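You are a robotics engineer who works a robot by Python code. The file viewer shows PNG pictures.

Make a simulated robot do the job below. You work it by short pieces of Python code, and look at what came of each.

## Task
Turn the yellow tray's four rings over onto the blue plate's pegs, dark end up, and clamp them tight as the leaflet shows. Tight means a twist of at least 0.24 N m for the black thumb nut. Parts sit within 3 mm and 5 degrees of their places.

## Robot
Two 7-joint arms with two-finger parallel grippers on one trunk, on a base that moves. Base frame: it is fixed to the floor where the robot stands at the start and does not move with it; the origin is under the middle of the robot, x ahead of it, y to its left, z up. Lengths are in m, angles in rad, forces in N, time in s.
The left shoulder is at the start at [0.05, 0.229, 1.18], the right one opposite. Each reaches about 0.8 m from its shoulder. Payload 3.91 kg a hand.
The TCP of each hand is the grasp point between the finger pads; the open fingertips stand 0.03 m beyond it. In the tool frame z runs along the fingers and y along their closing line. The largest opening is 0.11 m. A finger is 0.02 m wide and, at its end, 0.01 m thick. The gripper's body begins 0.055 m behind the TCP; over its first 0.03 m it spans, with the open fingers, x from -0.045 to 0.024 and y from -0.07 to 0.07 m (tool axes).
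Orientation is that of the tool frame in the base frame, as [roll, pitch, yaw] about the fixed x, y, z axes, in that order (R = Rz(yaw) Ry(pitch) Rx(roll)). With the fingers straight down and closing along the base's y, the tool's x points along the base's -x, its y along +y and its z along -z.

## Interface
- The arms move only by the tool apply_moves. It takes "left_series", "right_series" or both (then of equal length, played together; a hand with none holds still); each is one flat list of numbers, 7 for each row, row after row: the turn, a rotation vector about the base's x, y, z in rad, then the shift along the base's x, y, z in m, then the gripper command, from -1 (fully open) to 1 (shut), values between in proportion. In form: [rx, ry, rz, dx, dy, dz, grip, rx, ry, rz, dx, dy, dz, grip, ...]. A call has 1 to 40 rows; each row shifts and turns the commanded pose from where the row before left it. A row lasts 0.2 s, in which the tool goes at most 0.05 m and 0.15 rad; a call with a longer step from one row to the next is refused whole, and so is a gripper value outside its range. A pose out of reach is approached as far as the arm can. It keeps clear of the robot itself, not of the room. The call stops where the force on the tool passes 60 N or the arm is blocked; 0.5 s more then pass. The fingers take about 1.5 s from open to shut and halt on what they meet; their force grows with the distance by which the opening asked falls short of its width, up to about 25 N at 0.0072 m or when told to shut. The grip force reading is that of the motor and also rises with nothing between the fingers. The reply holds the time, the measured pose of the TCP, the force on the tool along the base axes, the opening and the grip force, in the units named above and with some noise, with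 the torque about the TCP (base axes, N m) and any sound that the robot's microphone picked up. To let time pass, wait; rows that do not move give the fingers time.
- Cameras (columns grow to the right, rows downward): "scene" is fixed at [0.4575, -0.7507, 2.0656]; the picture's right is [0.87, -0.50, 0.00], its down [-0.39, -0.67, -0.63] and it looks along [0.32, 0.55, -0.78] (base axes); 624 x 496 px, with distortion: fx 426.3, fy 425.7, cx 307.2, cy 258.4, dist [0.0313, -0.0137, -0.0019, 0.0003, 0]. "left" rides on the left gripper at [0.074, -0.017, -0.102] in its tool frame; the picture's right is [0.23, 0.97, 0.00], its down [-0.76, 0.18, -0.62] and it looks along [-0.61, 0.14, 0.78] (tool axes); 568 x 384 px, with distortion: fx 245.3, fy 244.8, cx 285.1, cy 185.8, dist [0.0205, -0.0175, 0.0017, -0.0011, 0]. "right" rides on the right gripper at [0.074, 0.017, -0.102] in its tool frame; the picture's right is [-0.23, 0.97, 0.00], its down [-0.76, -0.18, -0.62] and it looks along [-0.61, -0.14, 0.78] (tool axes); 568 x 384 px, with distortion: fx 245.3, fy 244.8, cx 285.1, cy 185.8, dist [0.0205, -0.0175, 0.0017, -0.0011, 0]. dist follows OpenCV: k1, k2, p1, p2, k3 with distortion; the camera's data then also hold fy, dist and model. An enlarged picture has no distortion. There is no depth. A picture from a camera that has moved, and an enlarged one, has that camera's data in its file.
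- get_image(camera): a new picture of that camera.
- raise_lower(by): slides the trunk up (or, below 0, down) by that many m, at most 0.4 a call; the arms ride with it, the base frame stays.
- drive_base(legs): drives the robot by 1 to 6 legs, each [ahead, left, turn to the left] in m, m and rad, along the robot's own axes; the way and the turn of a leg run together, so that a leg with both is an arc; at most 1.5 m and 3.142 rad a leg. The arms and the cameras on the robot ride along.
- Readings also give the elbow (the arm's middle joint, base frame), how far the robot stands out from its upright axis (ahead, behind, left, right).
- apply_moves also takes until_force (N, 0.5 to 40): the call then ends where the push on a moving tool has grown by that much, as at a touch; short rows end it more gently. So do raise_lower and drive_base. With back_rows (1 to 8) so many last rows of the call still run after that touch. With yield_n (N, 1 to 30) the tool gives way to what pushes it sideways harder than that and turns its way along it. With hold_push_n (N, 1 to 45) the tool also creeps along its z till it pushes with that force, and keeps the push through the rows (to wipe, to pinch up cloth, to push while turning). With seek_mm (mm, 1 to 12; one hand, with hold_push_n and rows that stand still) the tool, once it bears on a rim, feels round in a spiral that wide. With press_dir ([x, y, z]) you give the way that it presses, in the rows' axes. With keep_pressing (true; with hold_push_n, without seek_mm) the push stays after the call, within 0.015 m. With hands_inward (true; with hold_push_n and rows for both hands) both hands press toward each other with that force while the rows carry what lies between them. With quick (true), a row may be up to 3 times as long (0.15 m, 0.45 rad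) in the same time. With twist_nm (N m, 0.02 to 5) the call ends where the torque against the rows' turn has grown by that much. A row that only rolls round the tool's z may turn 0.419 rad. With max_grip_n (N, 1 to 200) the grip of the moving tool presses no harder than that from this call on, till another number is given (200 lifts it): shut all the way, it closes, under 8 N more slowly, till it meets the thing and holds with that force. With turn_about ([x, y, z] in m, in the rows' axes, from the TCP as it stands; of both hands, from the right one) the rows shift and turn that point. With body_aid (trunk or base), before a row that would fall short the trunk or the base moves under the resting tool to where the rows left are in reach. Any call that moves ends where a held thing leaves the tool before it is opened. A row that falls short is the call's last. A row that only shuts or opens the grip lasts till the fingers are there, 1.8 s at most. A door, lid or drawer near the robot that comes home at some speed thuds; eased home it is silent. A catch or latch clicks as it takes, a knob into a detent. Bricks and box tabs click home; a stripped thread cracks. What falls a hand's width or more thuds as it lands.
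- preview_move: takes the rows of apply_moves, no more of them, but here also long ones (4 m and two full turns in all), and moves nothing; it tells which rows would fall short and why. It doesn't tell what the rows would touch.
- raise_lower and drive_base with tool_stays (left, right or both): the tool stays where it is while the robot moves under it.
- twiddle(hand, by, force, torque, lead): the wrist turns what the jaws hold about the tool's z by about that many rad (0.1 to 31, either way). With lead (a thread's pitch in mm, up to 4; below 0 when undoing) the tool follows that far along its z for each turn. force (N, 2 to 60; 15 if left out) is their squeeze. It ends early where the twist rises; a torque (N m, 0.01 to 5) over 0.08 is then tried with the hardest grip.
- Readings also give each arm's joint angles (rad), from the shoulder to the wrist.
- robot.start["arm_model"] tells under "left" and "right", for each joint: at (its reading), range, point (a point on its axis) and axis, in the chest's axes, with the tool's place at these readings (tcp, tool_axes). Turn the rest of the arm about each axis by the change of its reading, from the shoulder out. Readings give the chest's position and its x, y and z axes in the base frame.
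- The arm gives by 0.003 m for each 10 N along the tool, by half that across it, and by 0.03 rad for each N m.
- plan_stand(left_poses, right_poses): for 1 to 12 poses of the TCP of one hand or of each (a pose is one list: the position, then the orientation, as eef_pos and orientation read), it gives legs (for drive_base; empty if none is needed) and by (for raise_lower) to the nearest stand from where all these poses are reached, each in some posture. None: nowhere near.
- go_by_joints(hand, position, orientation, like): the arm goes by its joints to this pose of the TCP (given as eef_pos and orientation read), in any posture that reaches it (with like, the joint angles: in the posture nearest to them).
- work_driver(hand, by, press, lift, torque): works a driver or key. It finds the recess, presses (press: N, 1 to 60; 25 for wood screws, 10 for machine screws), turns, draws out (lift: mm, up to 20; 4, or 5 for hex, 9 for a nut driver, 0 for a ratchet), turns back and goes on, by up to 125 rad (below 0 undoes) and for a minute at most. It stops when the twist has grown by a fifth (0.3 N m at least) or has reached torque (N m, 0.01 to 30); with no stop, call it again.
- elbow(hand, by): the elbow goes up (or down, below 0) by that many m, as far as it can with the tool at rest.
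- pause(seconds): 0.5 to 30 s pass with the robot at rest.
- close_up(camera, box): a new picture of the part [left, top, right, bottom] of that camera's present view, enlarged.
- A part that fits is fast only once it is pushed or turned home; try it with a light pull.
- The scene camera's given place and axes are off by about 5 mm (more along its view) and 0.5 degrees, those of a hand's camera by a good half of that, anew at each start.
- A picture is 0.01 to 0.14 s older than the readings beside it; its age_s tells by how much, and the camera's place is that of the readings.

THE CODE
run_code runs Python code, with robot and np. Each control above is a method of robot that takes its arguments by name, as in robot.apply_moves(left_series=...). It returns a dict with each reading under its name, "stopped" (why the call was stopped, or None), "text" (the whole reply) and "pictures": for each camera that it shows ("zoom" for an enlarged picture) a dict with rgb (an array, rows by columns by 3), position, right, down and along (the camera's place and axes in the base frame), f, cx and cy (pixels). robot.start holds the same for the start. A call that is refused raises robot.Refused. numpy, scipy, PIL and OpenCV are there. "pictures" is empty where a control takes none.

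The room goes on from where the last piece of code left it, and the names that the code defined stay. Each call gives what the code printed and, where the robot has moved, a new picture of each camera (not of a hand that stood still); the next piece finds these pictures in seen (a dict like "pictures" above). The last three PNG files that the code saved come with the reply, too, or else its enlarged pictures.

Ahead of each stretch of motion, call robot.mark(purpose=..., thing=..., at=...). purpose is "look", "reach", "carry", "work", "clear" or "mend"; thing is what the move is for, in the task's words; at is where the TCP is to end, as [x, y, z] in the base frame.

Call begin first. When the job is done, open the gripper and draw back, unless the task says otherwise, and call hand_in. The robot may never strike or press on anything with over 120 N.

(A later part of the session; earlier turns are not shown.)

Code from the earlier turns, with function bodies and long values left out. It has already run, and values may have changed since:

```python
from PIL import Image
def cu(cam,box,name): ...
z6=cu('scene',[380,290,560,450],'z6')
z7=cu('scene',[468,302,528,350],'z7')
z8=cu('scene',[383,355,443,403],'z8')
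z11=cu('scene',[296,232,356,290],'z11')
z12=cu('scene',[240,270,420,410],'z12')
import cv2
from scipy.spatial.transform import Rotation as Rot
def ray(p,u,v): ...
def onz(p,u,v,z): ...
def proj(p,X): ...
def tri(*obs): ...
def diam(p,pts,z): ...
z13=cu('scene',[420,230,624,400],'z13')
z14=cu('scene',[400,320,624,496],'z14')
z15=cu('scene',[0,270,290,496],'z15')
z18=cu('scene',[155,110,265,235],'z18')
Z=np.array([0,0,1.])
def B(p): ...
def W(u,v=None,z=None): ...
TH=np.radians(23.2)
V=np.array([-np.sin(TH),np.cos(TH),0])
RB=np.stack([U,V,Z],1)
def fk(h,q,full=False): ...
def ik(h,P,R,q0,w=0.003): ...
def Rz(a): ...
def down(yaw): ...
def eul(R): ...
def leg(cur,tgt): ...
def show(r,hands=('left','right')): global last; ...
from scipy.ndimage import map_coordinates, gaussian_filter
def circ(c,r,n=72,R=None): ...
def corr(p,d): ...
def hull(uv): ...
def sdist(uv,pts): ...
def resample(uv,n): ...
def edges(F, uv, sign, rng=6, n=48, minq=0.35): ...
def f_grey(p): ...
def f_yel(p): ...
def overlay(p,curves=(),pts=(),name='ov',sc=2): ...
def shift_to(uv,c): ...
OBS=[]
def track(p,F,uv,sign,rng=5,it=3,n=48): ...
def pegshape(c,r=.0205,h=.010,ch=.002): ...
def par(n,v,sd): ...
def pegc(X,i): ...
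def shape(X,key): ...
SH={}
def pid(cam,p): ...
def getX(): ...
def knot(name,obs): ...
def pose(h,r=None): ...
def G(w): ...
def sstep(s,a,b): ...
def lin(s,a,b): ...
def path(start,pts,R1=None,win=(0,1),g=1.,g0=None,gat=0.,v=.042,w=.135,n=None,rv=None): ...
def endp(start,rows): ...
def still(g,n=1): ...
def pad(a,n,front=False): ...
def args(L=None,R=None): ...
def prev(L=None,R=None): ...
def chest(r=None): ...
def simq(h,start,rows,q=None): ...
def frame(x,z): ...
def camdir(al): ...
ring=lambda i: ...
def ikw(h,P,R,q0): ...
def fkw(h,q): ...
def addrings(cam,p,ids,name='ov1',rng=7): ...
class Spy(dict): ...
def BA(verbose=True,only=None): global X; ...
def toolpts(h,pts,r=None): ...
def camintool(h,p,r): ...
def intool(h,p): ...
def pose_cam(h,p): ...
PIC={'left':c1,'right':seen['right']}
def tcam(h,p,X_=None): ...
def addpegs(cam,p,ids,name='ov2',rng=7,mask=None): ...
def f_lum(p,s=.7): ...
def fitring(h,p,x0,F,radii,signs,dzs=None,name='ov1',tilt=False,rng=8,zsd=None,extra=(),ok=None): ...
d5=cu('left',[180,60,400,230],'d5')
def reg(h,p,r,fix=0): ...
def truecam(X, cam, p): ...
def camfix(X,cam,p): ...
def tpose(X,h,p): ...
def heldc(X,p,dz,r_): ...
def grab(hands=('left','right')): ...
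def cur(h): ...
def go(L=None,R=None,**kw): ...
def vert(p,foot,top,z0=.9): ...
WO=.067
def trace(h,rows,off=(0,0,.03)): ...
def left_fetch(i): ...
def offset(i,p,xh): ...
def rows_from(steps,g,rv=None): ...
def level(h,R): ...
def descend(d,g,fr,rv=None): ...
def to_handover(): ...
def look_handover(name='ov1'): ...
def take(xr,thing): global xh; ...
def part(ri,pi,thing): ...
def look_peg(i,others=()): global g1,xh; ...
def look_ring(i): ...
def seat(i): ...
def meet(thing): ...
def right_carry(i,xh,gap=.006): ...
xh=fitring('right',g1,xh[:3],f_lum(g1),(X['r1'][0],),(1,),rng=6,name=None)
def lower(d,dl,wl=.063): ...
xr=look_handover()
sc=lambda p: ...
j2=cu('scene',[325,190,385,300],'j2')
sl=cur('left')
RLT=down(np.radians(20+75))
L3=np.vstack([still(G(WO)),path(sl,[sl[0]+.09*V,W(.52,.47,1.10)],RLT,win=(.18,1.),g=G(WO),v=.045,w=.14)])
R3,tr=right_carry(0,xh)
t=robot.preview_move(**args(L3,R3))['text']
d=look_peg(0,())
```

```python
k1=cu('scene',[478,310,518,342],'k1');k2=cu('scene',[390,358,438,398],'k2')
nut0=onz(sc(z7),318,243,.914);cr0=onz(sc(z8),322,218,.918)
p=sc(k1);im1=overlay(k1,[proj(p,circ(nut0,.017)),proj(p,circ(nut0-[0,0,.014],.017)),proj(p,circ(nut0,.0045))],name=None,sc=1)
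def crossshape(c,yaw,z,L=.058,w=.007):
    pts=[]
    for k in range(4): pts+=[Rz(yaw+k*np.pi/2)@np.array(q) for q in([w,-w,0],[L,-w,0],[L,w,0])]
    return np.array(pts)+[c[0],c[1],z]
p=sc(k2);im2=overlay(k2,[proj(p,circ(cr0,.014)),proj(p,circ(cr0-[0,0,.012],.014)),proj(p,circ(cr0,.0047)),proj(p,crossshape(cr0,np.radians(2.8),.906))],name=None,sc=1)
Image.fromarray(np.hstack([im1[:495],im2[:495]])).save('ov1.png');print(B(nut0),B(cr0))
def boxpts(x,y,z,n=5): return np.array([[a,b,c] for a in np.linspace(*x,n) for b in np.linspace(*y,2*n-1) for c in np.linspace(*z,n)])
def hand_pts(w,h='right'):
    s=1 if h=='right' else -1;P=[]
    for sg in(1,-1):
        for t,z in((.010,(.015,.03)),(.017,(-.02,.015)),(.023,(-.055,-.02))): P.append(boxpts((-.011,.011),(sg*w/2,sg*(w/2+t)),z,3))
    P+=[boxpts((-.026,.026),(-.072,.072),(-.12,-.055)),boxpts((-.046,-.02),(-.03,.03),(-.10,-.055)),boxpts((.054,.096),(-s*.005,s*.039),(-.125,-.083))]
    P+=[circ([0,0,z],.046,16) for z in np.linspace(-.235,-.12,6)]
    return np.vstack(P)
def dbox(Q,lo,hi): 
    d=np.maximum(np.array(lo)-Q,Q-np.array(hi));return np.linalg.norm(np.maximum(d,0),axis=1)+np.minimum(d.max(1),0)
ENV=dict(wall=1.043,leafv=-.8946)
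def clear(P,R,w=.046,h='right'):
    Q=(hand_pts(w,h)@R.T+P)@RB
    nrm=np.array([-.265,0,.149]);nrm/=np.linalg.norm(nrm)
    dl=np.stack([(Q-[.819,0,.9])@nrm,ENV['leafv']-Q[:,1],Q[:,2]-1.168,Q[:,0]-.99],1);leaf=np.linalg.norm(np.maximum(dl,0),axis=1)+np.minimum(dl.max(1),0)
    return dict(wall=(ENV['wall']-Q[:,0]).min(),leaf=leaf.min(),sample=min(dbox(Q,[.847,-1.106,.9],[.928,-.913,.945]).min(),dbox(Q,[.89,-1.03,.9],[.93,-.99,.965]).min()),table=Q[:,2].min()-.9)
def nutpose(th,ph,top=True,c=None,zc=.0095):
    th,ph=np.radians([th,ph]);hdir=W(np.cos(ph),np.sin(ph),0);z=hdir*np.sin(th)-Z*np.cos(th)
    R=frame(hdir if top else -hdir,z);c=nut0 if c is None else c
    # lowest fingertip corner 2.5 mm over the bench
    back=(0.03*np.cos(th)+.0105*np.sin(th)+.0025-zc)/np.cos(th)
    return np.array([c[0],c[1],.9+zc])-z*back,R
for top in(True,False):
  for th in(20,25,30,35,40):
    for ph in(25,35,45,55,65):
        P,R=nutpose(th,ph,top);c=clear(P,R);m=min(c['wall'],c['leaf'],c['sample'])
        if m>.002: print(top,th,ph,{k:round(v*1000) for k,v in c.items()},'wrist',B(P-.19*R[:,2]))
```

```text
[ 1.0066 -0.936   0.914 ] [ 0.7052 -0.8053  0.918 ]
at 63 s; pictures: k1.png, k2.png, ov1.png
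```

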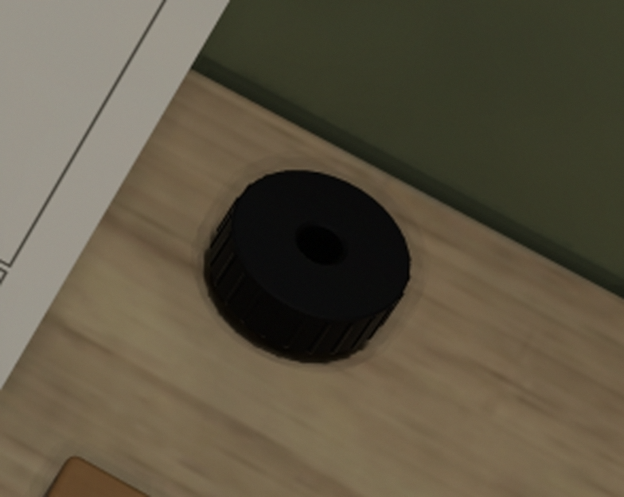

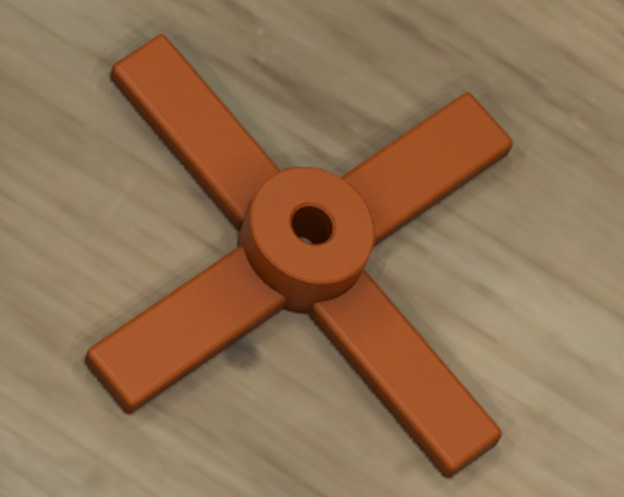

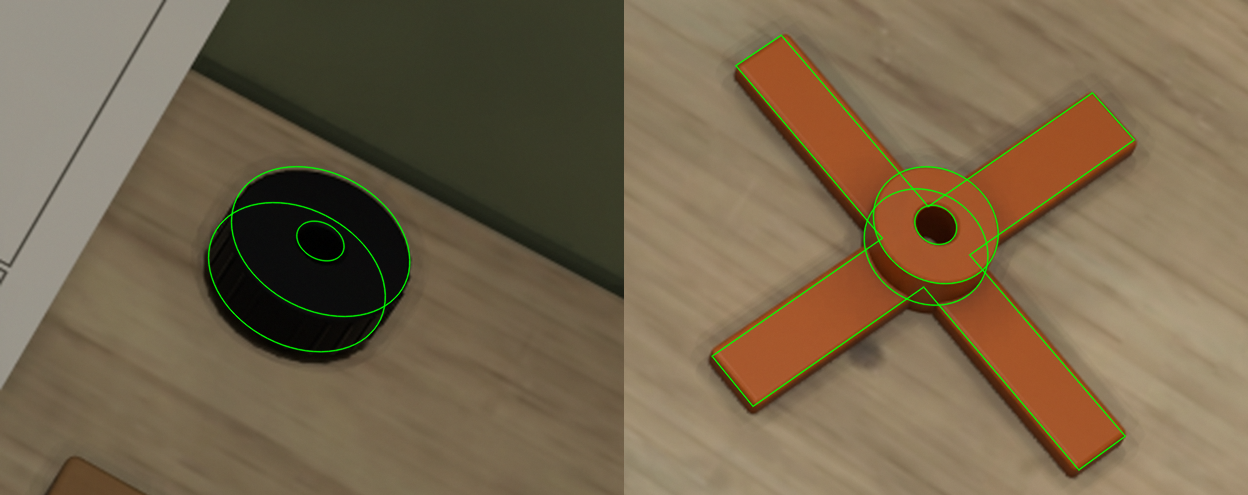

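```python
nut0=onz(sc(k1),321,244,.916);print(B(nut0))
for top in(True,False):
  for th in(15,25,35,45,55,65):
    print(top,th,' | '.join('%d: '%ph+' '.join('%4d'%round(v*1000) for v in list(clear(*nutpose(th,ph,top)).values())[:3]) for ph in(0,15,30,45,60,75,90)))
```

```text
[ 1.0044 -0.9363  0.916 ]
True 15 0:  -26  -30   27 | 15:  -34  -22   23 | 30:  -37  -21   28 | 45:  -35  -12   27 | 60:  -28    2   22 | 75:  -32   19   27 | 90:  -33    9   18
True 25 0:   -2  -30   18 | 15:  -11  -22   10 | 30:  -16  -15   14 | 45:  -18   -1   14 | 60:  -18   15   11 | 75:  -28   20   16 | 90:  -33   10    8
True 35 0:   24  -30    5 | 15:   14  -21    1 | 30:    6   -7    1 | 45:    1   10   -1 | 60:  -10   17    2 | 75:  -24   24    4 | 90:  -33   29    2
True 45 0:   31  -30   -7 | 15:   23  -17   -7 | 30:   16    0  -12 | 45:   10   13  -12 | 60:   -3   19   -6 | 75:  -20   26   -4 | 90:  -33   34    2
True 55 0:   35  -30  -22 | 15:   26  -13  -22 | 30:   19    8  -22 | 45:   12   16  -18 | 60:    5   22   -8 | 75:  -16   29  -16 | 90:  -33   38    2
True 65 0:   39  -30  -22 | 15:   31   -9  -22 | 30:   23   14  -22 | 45:   16   19  -22 | 60:   10   26  -21 | 75:  -12   34  -18 | 90:  -33   42    2
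False 15 0:   15  -30   32 | 15:    8  -22   30 | 30:   -1  -21   25 | 45:  -15  -12   25 | 60:  -26    2   25 | 75:  -32   11   27 | 90:  -33   18   18
False 25 0:   27  -30   18 | 15:   19  -22   19 | 30:   12  -15    4 | 45:   -4   -1    4 | 60:  -18   15    5 | 75:  -28   22   16 | 90:  -33   31    8
False 35 0:   29  -30    1 | 15:   21  -21    1 | 30:   14   -7   -7 | 45:    7   10   -8 | 60:  -10   17   -4 | 75:  -24   24    2 | 90:  -33   32    2
False 45 0:   31  -30  -16 | 15:   23  -17  -16 | 30:   16    0  -22 | 45:   10   13  -22 | 60:   -3   19  -22 | 75:  -20   26   -4 | 90:  -33   34    2
False 55 0:   35  -30  -22 | 15:   26  -13  -22 | 30:   19    8  -22 | 45:   12   16  -22 | 60:    5   22  -22 | 75:  -16   29  -16 | 90:  -33   38    2
False 65 0:   39  -30  -18 | 15:   31   -9  -18 | 30:   23   14  -21 | 45:   16   19  -21 | 60:   10   26  -21 | 75:  -12   34  -18 | 90:  -33   42    2
at 63 s; pictures: none, as the robot has not moved
```

```python
m1=cu('scene',[325,225,385,295],'m1');m2=cu('scene',[462,335,552,405],'m2');m3=cu('scene',[85,20,205,140],'m3')
print(B(onz(sc(j2),312,260,.902)),B(onz(sc(j2),236,444,.9)),B(onz(sc(j2),238,478,.9)),B(onz(sc(j2),318,243,.9)))
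```

```text
[ 1.0245 -0.4081  0.902 ] [ 0.8417 -0.458   0.9   ] [ 0.8174 -0.476   0.9   ] [ 1.0441 -0.4015  0.9   ]
at 63 s; pictures: m1.png, m2.png, m3.png
```

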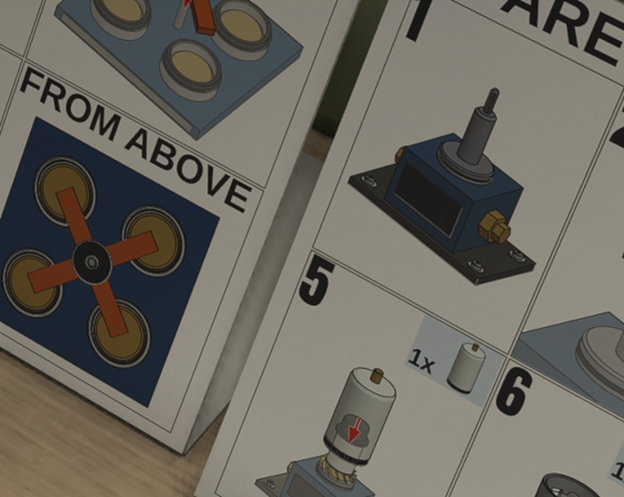

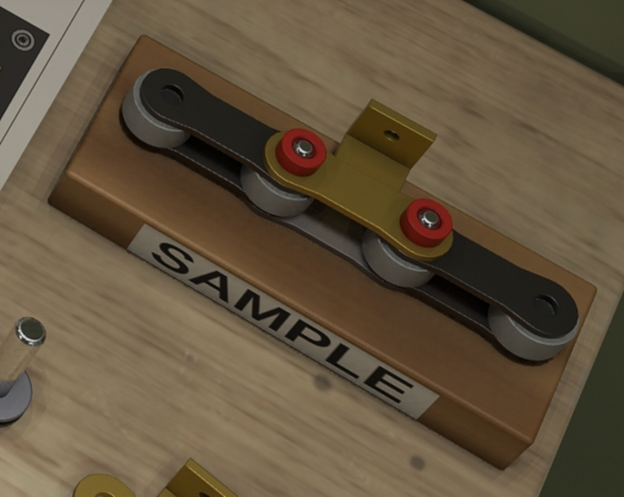

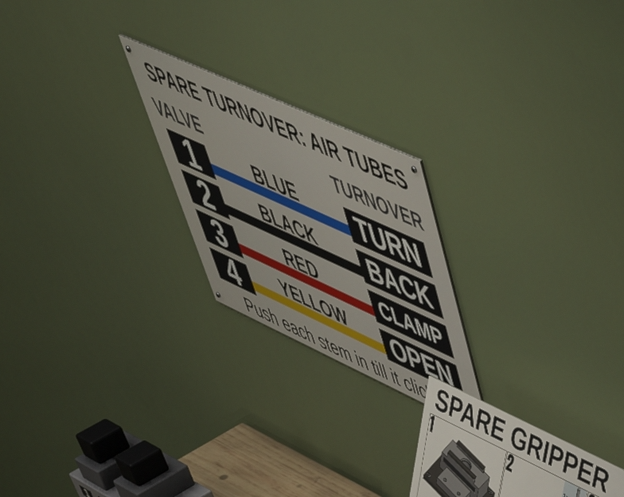

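```python
p=sc(m2)
print(vert(p,(48,203),(67,175)),vert(p,(505,470),(532,440)))
for uv in[(68,174),(145,36),(596,290),(531,440)]: print(B(onz(p,*uv,.918)))
for z in(.94,.945,.95): print(z,B(onz(p,172,95,z)),B(onz(p,545,305,z)),B(onz(p,302,147,z+.008)),'tab foot',B(onz(p,345,135,z)),B(onz(p,412,170,z)),vert(p,(345,135),(373,100),z)[1])
def clear(P,R,w=.046,h='right'):
    Q=(hand_pts(w,h)@R.T+P)@RB
    nrm=np.array([-.265,0,.149]);nrm/=np.linalg.norm(nrm);up=np.array([.149,0,.265]);Lb=np.linalg.norm(up);up/=Lb
    q=Q-[.819,0,.9];leaf=min(dbox(np.stack([q@nrm,Q[:,1],q@up],1),[-.005,ENV['leafv'],0],[0,-.47,Lb+.003]).min(),dbox(Q,[.819,ENV['leafv'],.9],[1.005,-.47,.904]).min())
    return dict(wall=(ENV['wall']-Q[:,0]).min(),leaf=leaf,sample=min(dbox(Q,[.847,-1.106,.9],[.928,-.913,.92]).min(),dbox(Q,[.873,-1.105,.9],[.903,-.918,.947]).min(),dbox(Q,[.875,-1.047,.9],[.90,-.975,.956]).min(),dbox(Q,[.89,-1.025,.9],[.925,-.995,.966]).min()),table=Q[:,2].min()-.9)
for top in(True,False):
  for th in(10,15,20,25,30,35,40):
    print(top,th,' | '.join('%d: '%ph+' '.join('%4d'%round(v*1000) for v in list(clear(*nutpose(th,ph,top)).values())[:3]) for ph in(0,10,20,30,40,50)))
```

```text
(array([ 0.8436, -0.9142,  0.9   ]), array([ 0.8436, -0.9144,  0.9264])) (array([ 0.843 , -1.1038,  0.9   ]), array([ 0.8433, -1.1026,  0.9285]))
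[ 0.8496 -0.9149  0.918 ]
[ 0.9291 -0.9159  0.918 ]
[ 0.9268 -1.1056  0.918 ]
[ 0.8497 -1.1044  0.918 ]
0.94 [ 0.8943 -0.9345  0.94  ] [ 0.8934 -1.087   0.94  ] [ 0.8976 -0.9851  0.948 ] tab foot [ 0.9187 -0.9981  0.94  ] [ 0.9195 -1.0254  0.94  ] [ 0.9186 -0.9982  0.9707]
0.945 [ 0.8909 -0.9342  0.945 ] [ 0.89  -1.086  0.945] [ 0.8942 -0.9846  0.953 ] tab foot [ 0.9151 -0.9976  0.945 ] [ 0.9159 -1.0247  0.945 ] [ 0.9151 -0.9977  0.9756]
0.95 [ 0.8875 -0.9339  0.95  ] [ 0.8866 -1.085   0.95  ] [ 0.8907 -0.9841  0.958 ] tab foot [ 0.9116 -0.997   0.95  ] [ 0.9124 -1.024   0.95  ] [ 0.9116 -0.9971  0.9805]
True 10 0:  -37    2   38 | 10:  -43    4   35 | 20:  -46    7   38 | 30:  -47    8   42 | 40:  -45    9   41 | 50:  -40   12   38
True 15 0:  -26   -1   33 | 10:  -32    6   29 | 20:  -36    8   31 | 30:  -37    8   34 | 40:  -36   10   35 | 50:  -33   12   32
True 20 0:  -14    0   29 | 10:  -20    8   23 | 20:  -24    6   24 | 30:  -27    9   28 | 40:  -27   11   28 | 50:  -25   13   25
True 25 0:   -2    0   22 | 10:   -8    7   18 | 20:  -13    3   16 | 30:  -16   11   19 | 40:  -17   12   20 | 50:  -17   14   17
True 30 0:   11   -1   16 | 10:    5    2   14 | 20:   -1    3    8 | 30:   -5   12   12 | 40:   -8   13   12 | 50:   -9   16    9
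True 35 0:   24   -2   10 | 10:   17   -2   13 | 20:   12    3    3 | 30:    6   13    4 | 40:    2   15    4 | 50:   -1   17    4
True 40 0:   30   -1    4 | 10:   24   -2    6 | 20:   19    4   -4 | 30:   15   14   -3 | 40:   11   16   -3 | 50:    6   19   -4
False 10 0:    7    2   44 | 10:    2    4   45 | 20:   -1    7   36 | 30:   -8    8   33 | 40:  -17    9   33 | 50:  -24   12   33
False 15 0:   15   -1   37 | 10:   10    6   36 | 20:    6    8   27 | 30:   -1    8   24 | 40:  -11   10   24 | 50:  -19   12   24
False 20 0:   23    0   29 | 10:   18    8   26 | 20:   14    6   17 | 30:    5    9   13 | 40:   -5   11   13 | 50:  -14   13   13
False 25 0:   27    0   22 | 10:   22    7   17 | 20:   17    3   13 | 30:   12   11    3 | 40:    1   12    3 | 50:   -9   14    3
False 30 0:   28   -1   13 | 10:   22    2   11 | 20:   17    3    2 | 30:   13   12   -3 | 40:    7   13   -4 | 50:   -4   16   -3
False 35 0:   29   -2    6 | 10:   23   -2    5 | 20:   18    3   -4 | 30:   14   13   -8 | 40:   10   15  -10 | 50:    1   17  -10
False 40 0:   30   -1    1 | 10:   24   -2    1 | 20:   19    4   -8 | 30:   15   14  -12 | 40:   11   16  -13 | 50:    6   19  -13
at 63 s; pictures: none, as the robot has not moved
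```

```python
n1=cu('right',[0,0,230,384],'n1')
pr_=camfix(X,'right',PIC['right'])
for uv in[(0,125),(70,185),(135,245),(0,330),(60,310),(30,20),(150,150)]: print(uv,B(onz(pr_,*uv,0)))
for yaw in(-35,0):
    print(robot.plan_stand(right_poses=[[*W(.984,-.966,.933),*eul(down(TH+np.radians(yaw)))],[*W(.975,-.975,1.0),*eul(down(TH+np.radians(yaw)))]])['text'])
print(last['robot x, y, heading'],last['stands out'])
```

```text
(0, 125) [-0.7911 -0.0779  0.    ]
(70, 185) [-0.7615 -0.4506  0.    ]
(135, 245) [-0.763 -0.983  0.   ]
(0, 330) [-2.9634 -1.7204  0.    ]
(60, 310) [-1.9765 -1.5486  0.    ]
(30, 20) [-0.3103  0.1898  0.    ]
(150, 150) [-0.228  -0.3927  0.    ]
legs: None
by: None
legs: None
by: None
[0.0159, 0.325, 0.347] [0.478, 0.295, 0.527, 0.576]
at 63 s; pictures: scene, n1.png
```

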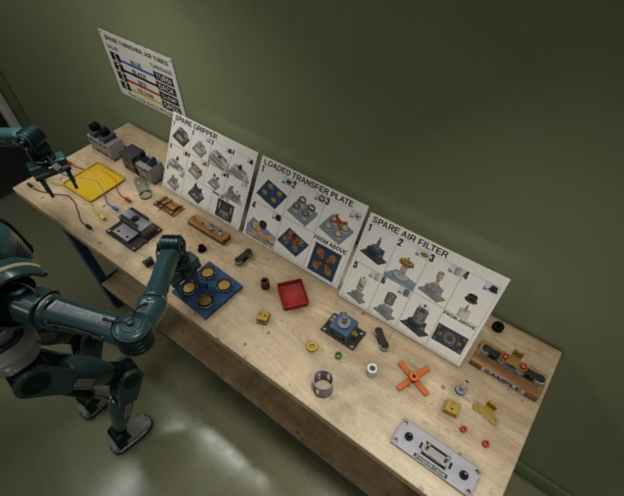

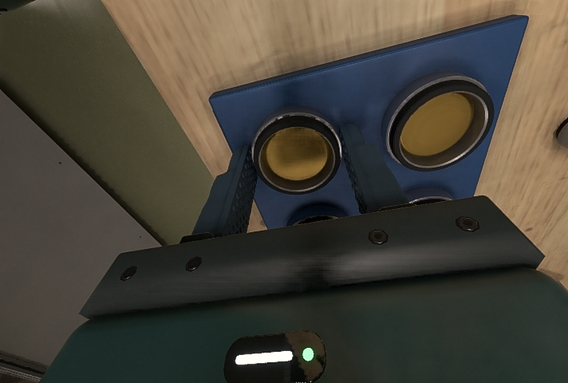

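```python
ENV=dict(wall=1.045,leafv=-.8946)
def hand_pts(w,h='right'):
    s=1 if h=='right' else -1;P={}
    P['fing']=np.vstack([boxpts((-.0105,.0105),(sg*w/2,sg*(w/2+t)),z,3) for sg in(1,-1) for t,z in((.010,(.015,.03)),(.015,(-.055,.015)))])
    P['body']=np.vstack([boxpts((-.025,.025),(-.071,.071),(-.12,-.055)),boxpts((-.046,-.02),(-.022,.022),(-.10,-.055))])
    P['cam']=boxpts((.056,.094),(-s*.001,s*.035),(-.123,-.086))
    P['wrist']=np.vstack([circ([0,0,z],.046,24) for z in np.linspace(-.235,-.12,8)])
    return P
def envd(Q):
    nrm=np.array([-.265,0,.149]);nrm/=np.linalg.norm(nrm);up=np.array([.149,0,.265]);Lb=np.linalg.norm(up);up/=Lb;q=Q-[.819,0,.9]
    return dict(wall=(ENV['wall']-Q[:,0]).min(),board=dbox(np.stack([q@nrm,Q[:,1],q@up],1),[-.005,ENV['leafv'],0],[0,-.47,Lb+.003]).min(),foot=dbox(Q,[.819,ENV['leafv'],.9],[1.005,-.47,.904]).min(),
      sample=min(dbox(Q,[.843,-1.105,.9],[.924,-.913,.928]).min(),dbox(Q,[.868,-1.105,.9],[.899,-.918,.958]).min(),dbox(Q,[.872,-1.047,.9],[.896,-.975,.967]).min(),dbox(Q,[.89,-1.025,.9],[.913,-.995,.988]).min()))
def clear(P,R,w,h='right'):
    out={}
    for k,pts in hand_pts(w,h).items():
        for e,v in envd((pts@R.T+P)@RB).items():
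            if e not in out or v<out[e][0]: out[e]=(v,k)
    return out
def fmt(c): return ' '.join('%s %d(%s)'%(k,round(v[0]*1000),v[1]) for k,v in c.items())
def sweeppose(yaw,tilt,w,gap=.004,c=None,xo=0.):
    R=down(TH+np.radians(yaw));R=R@Rot.from_euler('y',-np.radians(tilt)).as_matrix();c=nut0 if c is None else c
    tip=np.array([c[0],c[1],.9+.004])-R[:,1]*(w/2-.017-gap)+R[:,0]*xo
    return tip-R[:,2]*.03,R
res=[]
for yaw in range(-70,21,10):
    for tilt in(0,3,6,9,12):
        for w in(.07,.09,.11):
            P,R=sweeppose(yaw,tilt,w);c=clear(P,R,w);m=min(v[0] for k,v in c.items() if k!='foot')
            for dz in(.02,.04): m=min(m,min(v[0] for k,v in clear(P+[0,0,dz],R,w).items() if k!='foot'))
            res.append((m,yaw,tilt,w,fmt(c),B(P),B(P-.19*R[:,2])))
for x in sorted(res,key=lambda x:-x[0])[:16]: print(round(x[0]*1000),*x[1:])
print('upright');
for x in sorted([x for x in res if x[2]==0],key=lambda x:-x[0])[:6]: print(round(x[0]*1000),*x[1:])
```

```text
16 -10 12 0.11 wall 16(body) board 20(cam) foot 9(fing) sample 31(body) [ 0.9924 -0.9687  0.9333] [ 0.9535 -0.9619  1.1192]
13 0 12 0.09 wall 13(body) board 20(wrist) foot 11(fing) sample 34(cam) [ 0.9982 -0.9603  0.9333] [ 0.9587 -0.9603  1.1192]
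13 0 12 0.11 wall 13(body) board 30(wrist) foot 11(fing) sample 26(cam) [ 0.9982 -0.9703  0.9333] [ 0.9587 -0.9703  1.1192]
11 -10 9 0.11 wall 11(body) board 21(cam) foot 9(fing) sample 36(body) [ 0.9939 -0.969   0.9336] [ 0.9646 -0.9638  1.1213]
10 -10 12 0.09 wall 14(body) board 10(cam) foot 9(fing) sample 32(body) [ 0.9941 -0.9589  0.9333] [ 0.9552 -0.952   1.1192]
10 0 12 0.07 wall 13(body) board 10(wrist) foot 11(fing) sample 39(cam) [ 0.9982 -0.9503  0.9333] [ 0.9587 -0.9503  1.1192]
9 -10 9 0.09 wall 9(body) board 11(cam) foot 9(fing) sample 37(body) [ 0.9957 -0.9592  0.9336] [ 0.9664 -0.954   1.1213]
8 0 9 0.07 wall 8(body) board 10(wrist) foot 11(fing) sample 44(cam) [ 0.9998 -0.9503  0.9336] [ 0.97   -0.9503  1.1213]
8 0 9 0.09 wall 8(body) board 20(wrist) foot 11(fing) sample 37(cam) [ 0.9998 -0.9603  0.9336] [ 0.97   -0.9603  1.1213]
8 0 9 0.11 wall 8(body) board 30(wrist) foot 11(fing) sample 28(cam) [ 0.9998 -0.9703  0.9336] [ 0.97   -0.9703  1.1213]
7 10 12 0.07 wall 7(body) board 19(wrist) foot 11(fing) sample 26(cam) [ 1.0007 -0.9512  0.9333] [ 0.9618 -0.9581  1.1192]
6 -10 6 0.11 wall 6(body) board 22(cam) foot 9(fing) sample 41(body) [ 0.9955 -0.9693  0.9338] [ 0.9759 -0.9658  1.1228]
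6 -20 3 0.11 wall 6(body) board 6(cam) foot 9(fing) sample 28(body) [ 0.9913 -0.9677  0.934 ] [ 0.982  -0.9643  1.1237]
6 10 12 0.09 wall 6(body) board 28(wrist) foot 11(fing) sample 17(cam) [ 1.0025 -0.9611  0.9333] [ 0.9636 -0.9679  1.1192]
5 -10 6 0.09 wall 5(body) board 12(cam) foot 9(fing) sample 42(body) [ 0.9972 -0.9594  0.9338] [ 0.9776 -0.956   1.1228]
4 10 12 0.11 wall 4(body) board 35(body) foot 11(fing) sample 11(cam) [ 1.0042 -0.9709  0.9333] [ 0.9653 -0.9778  1.1192]
upright
1 -20 0 0.11 wall 1(body) board 9(cam) foot 9(fing) sample 32(body) [ 0.9928 -0.9683  0.934 ] [ 0.9928 -0.9683  1.124 ]
-2 -20 0 0.09 wall -2(body) board 6(cam) foot 9(fing) sample 35(body) [ 0.9962 -0.9589  0.934 ] [ 0.9962 -0.9589  1.124 ]
-2 -30 0 0.11 wall 0(body) board 6(cam) foot 11(fing) sample 17(body) [ 0.9874 -0.9658  0.934 ] [ 0.9874 -0.9658  1.124 ]
-2 -40 0 0.11 wall -2(body) board 3(cam) foot 16(fing) sample 5(body) [ 0.9826 -0.9624  0.934 ] [ 0.9826 -0.9624  1.124 ]
-3 -10 0 0.11 wall -3(body) board 24(cam) foot 9(fing) sample 50(body) [ 0.9985 -0.9698  0.934 ] [ 0.9985 -0.9698  1.124 ]
-4 -10 0 0.09 wall -4(body) board 15(cam) foot 9(fing) sample 50(body) [ 1.0003 -0.96    0.934 ] [ 1.0003 -0.96    1.124 ]
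at 63 s; pictures: none, as the robot has not moved
```

```python
HN=np.radians(52)
PN,RN=sweeppose(-10,14,.11);print(fmt(clear(PN,RN,.11)),B(PN))
c,Rc=chest();hd=np.arctan2(Rc[1,0],Rc[0,0])
RT=Rz(hd-(TH+HN))@RN;PT=np.r_[c[:2],0]+Rz(hd)@[.33,-.46,0]+[0,0,1.09]
sr=cur('right')
R7=path(sr,[sr[0]+[0,0,.06],sr[0]+[0,0,.13],PT],RT,win=(.3,1.),g=-1.,g0=G(.064),gat=.3)
R7=np.vstack([still(G(.064)),R7]);trace('right',R7)
t=robot.preview_move(**args(None,R7))['text'];print(t);assert 'every row' in t
robot.mark(purpose='clear',thing='fourth ring',at=PT.tolist())
r=go(None,R7)
i1=cu('scene',[165,255,250,322],'i1')
```

```text
wall 19(body) board 19(cam) foot 9(fing) sample 27(body) [ 0.9914 -0.9686  0.9331]
0 [ 0.5414 -0.0698  0.9163] [ 0.01  0.   -1.  ] 0.0 0.0
1 [ 0.5413 -0.0699  0.9373] [ 0.01  0.   -1.  ] 0.021 0.0
2 [ 0.5382 -0.0735  0.9748] [ 0.01  0.   -1.  ] 0.038 0.0
3 [ 0.5268 -0.0876  1.0105] [ 0.01 -0.03 -1.  ] 0.04 0.064
4 [ 0.5105 -0.1084  1.0323] [ 0.03 -0.08 -1.  ] 0.033 0.118
5 [ 0.4929 -0.1308  1.0454] [ 0.05 -0.13 -0.99] 0.031 0.124
6 [ 0.4737 -0.1552  1.0541] [ 0.07 -0.18 -0.98] 0.032 0.123
7 [ 0.4557 -0.1775  1.0591] [ 0.09 -0.21 -0.97] 0.029 0.089
8 [ 0.4455 -0.19    1.0609] [ 0.1  -0.22 -0.97] 0.016 0.034
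every row is in reach
t 65.5 stopped None
right B [ 0.4422 -0.182   1.0865] ori [3.141, 0.242, 2.409] F [0.2, 0.1, 0.4] M [0.02, -0.02, -0.01] open 0.1095 gf 0.0 
   q [1.545, 1.646, -1.236, 2.126, -1.653, 1.827, -1.621] elbow [ 0.1561 -0.2476  1.1913]
  >> ["right joints allow a turn about the tool's z of: [4.538, -1.222]"]
at 66 s; pictures: scene, right, i1.png
```

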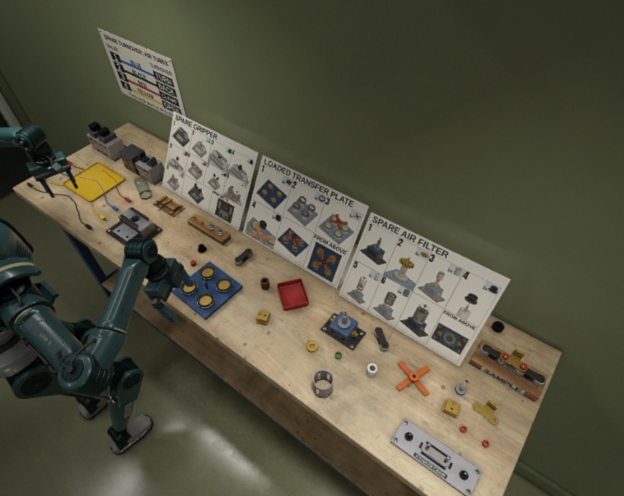

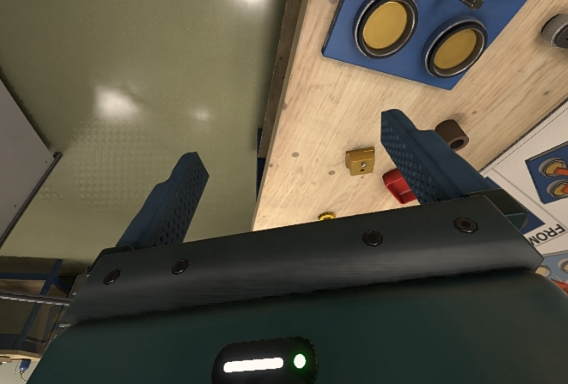

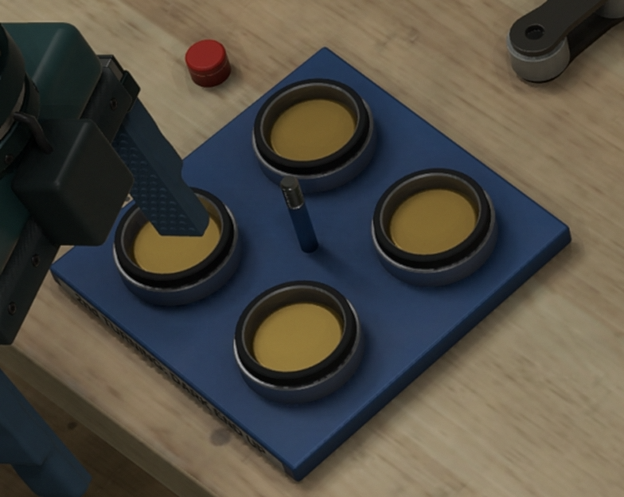

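```python
n2=cu('right',[0,70,130,384],'n2');n3=cu('right',[0,230,130,384],'n3')
pr_=camfix(X,'right',PIC['right'])
for z in(0,.15,.3): print(z,[B(onz(pr_,*uv,z)).round(2) for uv in[(0,80),(57,153),(0,245),(30,260),(62,262),(88,268)]])
```

```text
0 [array([-0.7 , -0.93,  0.  ]), array([-0.66, -1.42,  0.  ]), array([-1.76, -2.84,  0.  ]), array([-1.69, -3.21,  0.  ]), array([-1.39, -3.25,  0.  ]), array([-1.2 , -3.43,  0.  ])]
0.15 [array([-0.56, -0.83,  0.15]), array([-0.52, -1.24,  0.15]), array([-1.48, -2.49,  0.15]), array([-1.42, -2.81,  0.15]), array([-1.16, -2.84,  0.15]), array([-0.99, -3.  ,  0.15])]
0.3 [array([-0.41, -0.72,  0.3 ]), array([-0.38, -1.07,  0.3 ]), array([-1.2 , -2.13,  0.3 ]), array([-1.15, -2.41,  0.3 ]), array([-0.93, -2.44,  0.3 ]), array([-0.78, -2.57,  0.3 ])]
at 66 s; pictures: n2.png, n3.png
```

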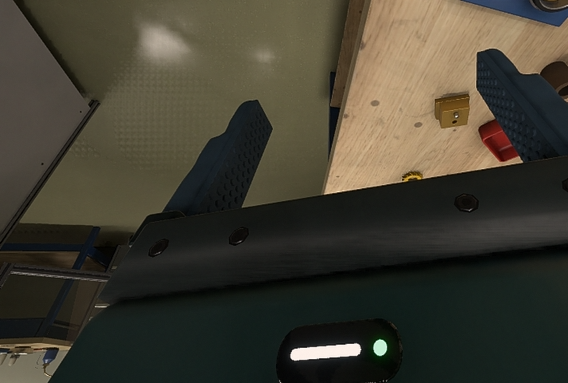

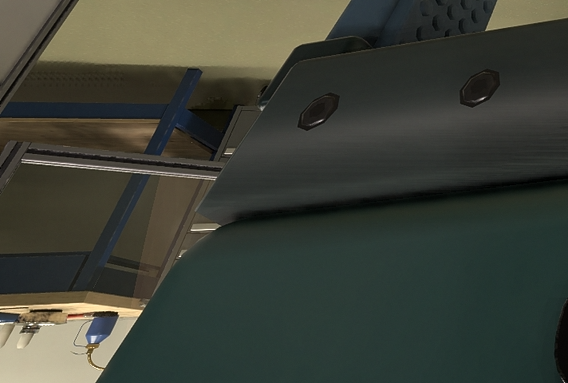

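```python
p3=camfix(X,'right',n3);p2=camfix(X,'right',n2)
foot=onz(p2,95,102,0);print('post foot',B(foot))
o,d_=ray(p3,15,148);t=((foot-o)[:2]@d_[:2])/(d_[:2]@d_[:2]);T=o+t*d_;print('door corner',B(T))
for uv in[(120,157),(220,170)]: print(B(onz(p3,*uv,T[2])))
for uv in[(215,175),(150,290),(240,110),(193,72)]:
    o,d_=ray(p3,*uv);print(uv,B(o),B(d_))
# the handover views looked along the bench
pl=camfix(X,'left',d5);print(B(pl['position']))
Image.fromarray(cv2.resize(seen['right']['rgb'][230:384,0:130],None,fx=4,fy=4,interpolation=cv2.INTER_CUBIC)).save('ov1.png')
```

```text
post foot [-0.6544 -1.4209  0.    ]
door corner [-0.6015 -1.4601  0.8013]
[-0.4717 -1.5248  0.8013]
[-0.3441 -1.6318  0.8013]
(215, 175) [ 0.4162 -0.0876  1.1694] [-0.4348 -0.8772 -0.2035]
(150, 290) [ 0.4162 -0.0876  1.1694] [-0.4533 -0.8869 -0.0894]
(240, 110) [ 0.4162 -0.0876  1.1694] [-0.4302 -0.8597 -0.2754]
(193, 72) [ 0.4162 -0.0876  1.1694] [-0.4795 -0.8215 -0.3086]
[0.4917 0.4138 1.1453]
at 66 s; pictures: ov1.png
```

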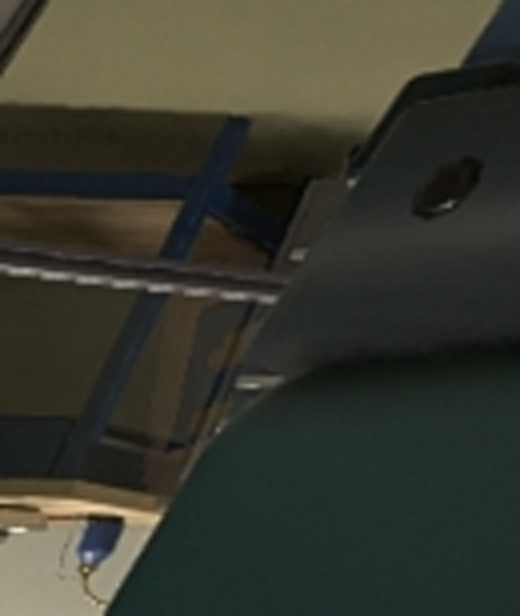

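```python
def basepose():
    c,Rc=chest();return [c[0],c[1],np.arctan2(Rc[1,0],Rc[0,0])]
def drive(u,v,h,**kw):
    t=W(u,v,0);Lg=leg(basepose(),[t[0],t[1],TH+np.radians(h)]);print(Lg)
    r=robot.drive_base(legs=[Lg],**kw);show(r);grab();print('base',B([*basepose()[:2],0]),np.degrees(basepose()[2]-TH),r['stands out']);return r
robot.mark(purpose='reach',thing='orange cross',at=(cr0+[0,0,.02]).tolist())
r=drive(.15,-.86,0)
```

```text
[0.04328153543892264, -1.1540265916133476, 0.05650421920837134]
t 75.7 stopped None
left B [ 0.519  -0.6594  1.0984] ori [-3.14, -0.009, -1.43] F [0.3, -0.2, 0.0] M [0.0, 0.01, 0.01] open 0.0671 gf 0.1 
   q [1.679, 0.916, -1.326, 2.101, -1.34, 1.81, -0.611] elbow [ 0.4024 -0.3932  1.2099]
right B [ 0.4757 -1.3119  1.0859] ori [-3.139, 0.241, 2.459] F [0.6, 0.5, 0.4] M [0.02, 0.02, 0.02] open 0.1095 gf 0.0 
   q [1.543, 1.644, -1.236, 2.128, -1.653, 1.827, -1.618] elbow [ 0.1915 -1.394   1.1937]
base [ 0.1486 -0.8549  0.    ] -0.2271066547141143 [0.43, 0.295, 0.527, 0.6]
at 76 s; pictures: scene, right, left
```

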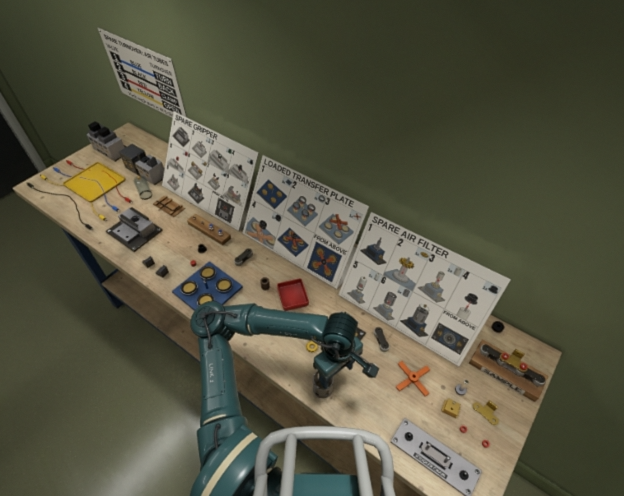

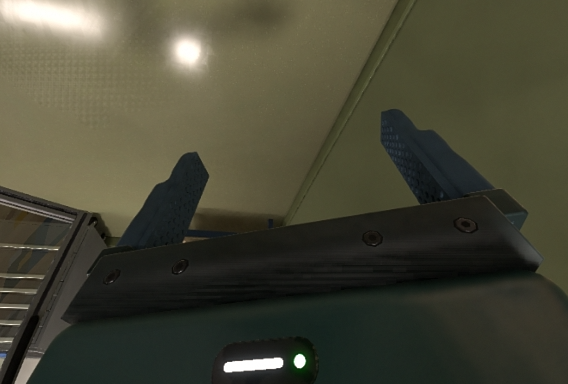

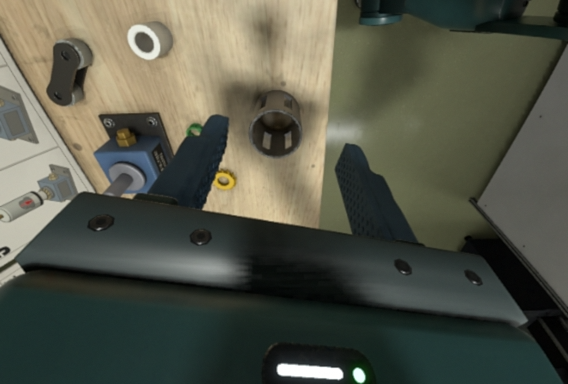

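```python
cr0=onz(sc(k2),312,225,.917);print(B(cr0))
RC=down(TH+np.radians(75));sl=cur('left');tg=np.r_[cr0[:2],.968]
L8=path(sl,[tg+[0,0,.11],tg+[0,0,.012]],RC,g=G(.042));L8=np.vstack([L8,rows_from([-Z*.008,-Z*.004],G(.042))])
t=robot.preview_move(**args(L8))['text'];print(t);assert 'every row' in t
r=go(L8)
o1=cu('left',[160,30,410,220],'o1');o2=cu('right',[290,20,440,230],'o2')
```

```text
[ 0.7056 -0.8054  0.917 ]
every row is in reach
t 78.3 stopped None
left B [ 0.705  -0.8073  0.9688] ori [-3.139, -0.002, -1.43] F [-0.2, 0.0, -0.7] M [0.01, 0.04, 0.0] open 0.0424 gf 0.1 
   q [1.491, 0.208, -1.515, 1.117, -1.658, 1.567, -0.925] elbow [ 0.5055 -0.5818  1.1622]
  >> ["left joints allow a turn about the tool's z of: [1.92, -3.84]"]
at 78 s; pictures: scene, left, o1.png, o2.png
```

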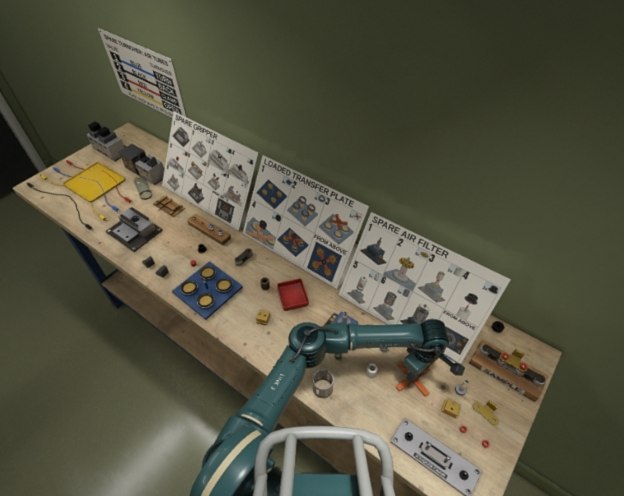

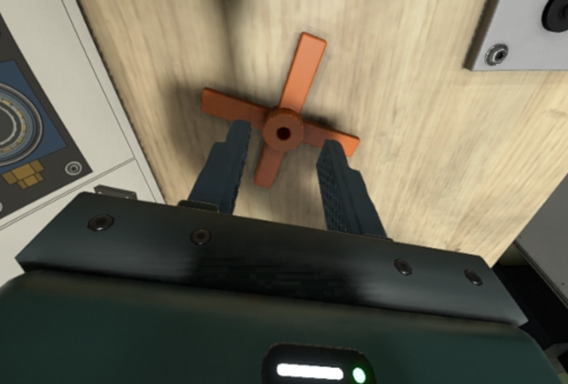

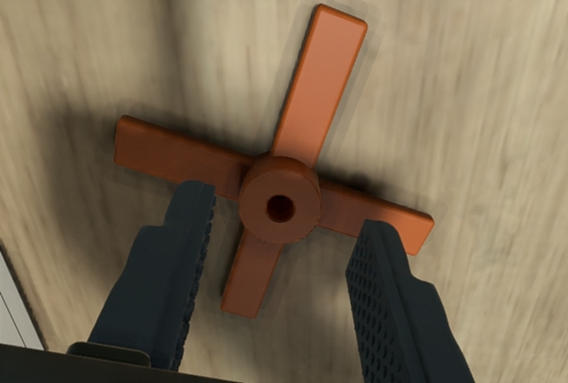

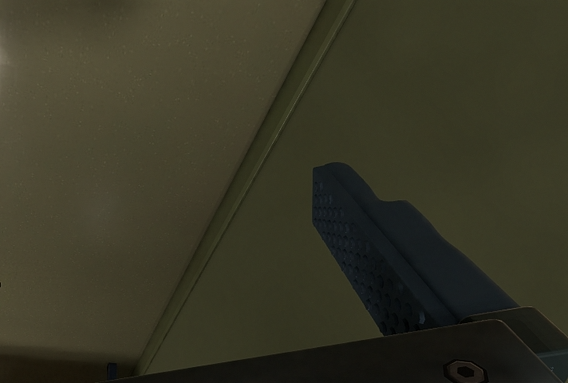

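```python
def f_or(p):
    I=gaussian_filter(p['rgb'].astype(float),(.7,.7,0));return (I[...,0]-I[...,1])/(I[...,0]+I[...,1]+10)
par('cr',[*cr0[:2],np.radians(2.8)],[.01,.01,.1]);par('crL',.058,.003);par('crw',.007,.002);par('crt',.005,.002);par('hubh',.016,.003);par('hubr',.014,.001);par('holer',.0047,.001);X=getX()
def armbox(X,k,c=None,R=None):
    if c is None: c=np.r_[X['cr'][:2],X['zt']];R=Rz(X['cr'][2])
    L,w,t=X['crL'][0],X['crw'][0],X['crt'][0];e=.0006
    P=np.array([[x,y,z] for x in(0,L-e) for y in(-w,w) for z in(e,t-e)]+[[x,y,z] for x in(0,L-e) for y in(-w+e,w-e) for z in(0,t)]+[[L,y,z] for y in(-w+e,w-e) for z in(e,t-e)])
    return P@(R@Rz(k*np.pi/2)).T+c
SH['arm']=lambda X,key:armbox(X,key[1])
SH['hub']=lambda X,key:circ(np.r_[X['cr'][:2],X['zt']+X['hubh']],X[key[1]][0])
o3=robot.close_up(camera='left',box=[245,95,325,165])['pictures']['zoom']
def armedges(p,pc,box,hubuv,F,rng=7):
    uv=proj(pc,box);E=edges(F,uv,1,rng,110,minq=.5);E=E[sdist(hubuv,E)>12]
    I=p['rgb'].astype(float);ok=[]
    Q,N=resample(uv,200)
    for e in E:
        n=N[np.argmin(np.linalg.norm(Q-e,axis=1))];a=np.clip(np.round(e+4*n).astype(int),0,[I.shape[1]-1,I.shape[0]-1]);c=I[a[1],a[0]];ok.append(c[0]>c[2]*1.05)
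    return E[np.array(ok,bool)] if len(E) else E
for cam,p in(('left',o1),('scene',k2)):
    pc=camfix(X,cam,p);F=f_or(p);hub=proj(pc,np.vstack([shape(X,('hub','hubr')),shape(X,('hub','hubr'))-[0,0,.016]]))
    for k in range(4):
        E=armedges(p,pc,armbox(X,k),hub,F);OBS.append((cam,p,('arm',k),E))
BA(only=('cr',))
q=dict(o3);q['rgb']=np.clip(o3['rgb']*1.8,0,255).astype(np.uint8);pc=camfix(X,'left',o3)
im1=overlay(q,[proj(pc,shape(X,('hub',k))) for k in('hubr','holer')],name=None,sc=1);pc=camfix(X,'left',o1)
im2=overlay(o1,[resample(proj(pc,armbox(X,k)),200)[0] for k in range(4)],[o[3] for o in OBS[-8:-4]],name=None,sc=1)
Image.fromarray(np.hstack([im1[:383],im2[:383]])).save('ov1.png')
p2=camfix(X,'right',o2);print([B(onz(p2,*uv,0)).round(3) for uv in[(323,0),(228,190),(137,362)]]);print([B(onz(p2,*uv,.1)).round(3) for uv in[(355,0),(245,200),(146,372)]])
```

```text
cr [ 0.9666 -0.4606  0.0443] +- [0.0003 0.0004 0.0007]
crL [0.0578] +- [0.0001]
crw [0.0078] +- [0.0001]
crt [0.0066] +- [0.0003]
rms [0.3 0.2 0.3 0.2 0.3 0.2 0.3 0.2 0.3 0.2 0.4 0.2 0.4 0.4 0.5 0.3 0.4 0.4 0.4 0.2 0.2 0.2 0.3 0.2 0.4 0.3 0.2 0.2 0.2 0.2 0.3 0.2 0.3 0.3 0.3 0.4 0.4
 0.3 0.2 0.3 0.3 0.4 0.3 0.3 0.2 0.6 0.4 0.4 0.2 0.7 0.3 0.3 0.4 0.2 0.7 0.4 0.3 0.2 0.2 0.2 0.2 0.8 0.1 0.1 0.1 0.1 0.1 0.5 0.5 0.3 0.  0.  0.1 0.2
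 0.1 0.5 0.7 0.2 0.8 0.3 0.3 0.6 0.1 0.3 0.3 0.4 0.2]
[array([ 1.026, -1.468,  0.   ]), array([ 1.032, -2.024,  0.   ]), array([ 1.02 , -3.146,  0.   ])]
[array([ 1.044, -1.43 ,  0.1  ]), array([ 1.05 , -1.979,  0.1  ]), array([ 1.039, -3.067,  0.1  ])]
at 78 s; pictures: ov1.png
```

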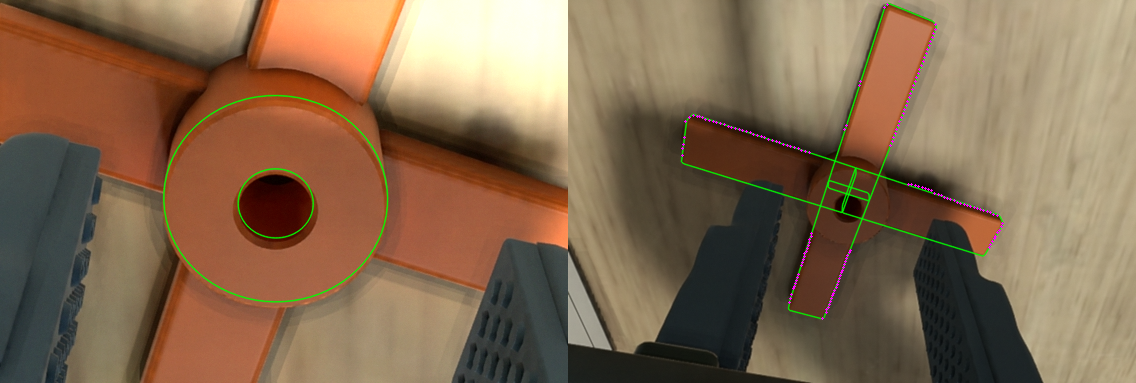

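```python
pc=camfix(X,'left',o3);best=None
for hh in np.arange(.016,.0201,.0005):
    print(round(hh,4),proj(pc,np.r_[X['cr'][:2],X['zt']+hh])[0],end='; ')
par('hubh',.018,.0007);X=getX()
P,R=tpose(X,'left',o1);dl=np.r_[X['cr'][:2],X['zt'][0]+.0387]-P;print(B(dl)*1000)
L9=descend(dl,G(.042),[.25,.32,.28,.15]);L9=np.vstack([L9,still(G(.042)),still(1.)])
r=go(L9)
o4=cu('left',[150,30,430,240],'o4')
```

```text
0.016 [275.2098 203.5105]; 0.0165 [275.1743 205.3014]; 0.017 [275.1385 207.1008]; 0.0175 [275.1026 208.9086]; 0.018 [275.0666 210.7249]; 0.0185 [275.0303 212.5499]; 0.019 [274.9939 214.3835]; 0.0195 [274.9573 216.2258]; 0.02 [274.9206 218.077 ]; [  1.4597   2.7811 -30.6451]
t 80.1 stopped None
left B [ 0.7072 -0.8037  0.9386] ori [-3.139, -0.002, -1.432] F [0.2, -0.9, -0.4] M [0.03, -0.03, -0.03] open 0.0274 gf 24.5 
   q [1.442, 0.206, -1.538, 1.094, -1.684, 1.517, -0.944] elbow [ 0.504  -0.5829  1.146 ]
  >> ["left joints allow a turn about the tool's z of: [1.92, -4.014]"]
at 80 s; pictures: scene, left, o4.png
```

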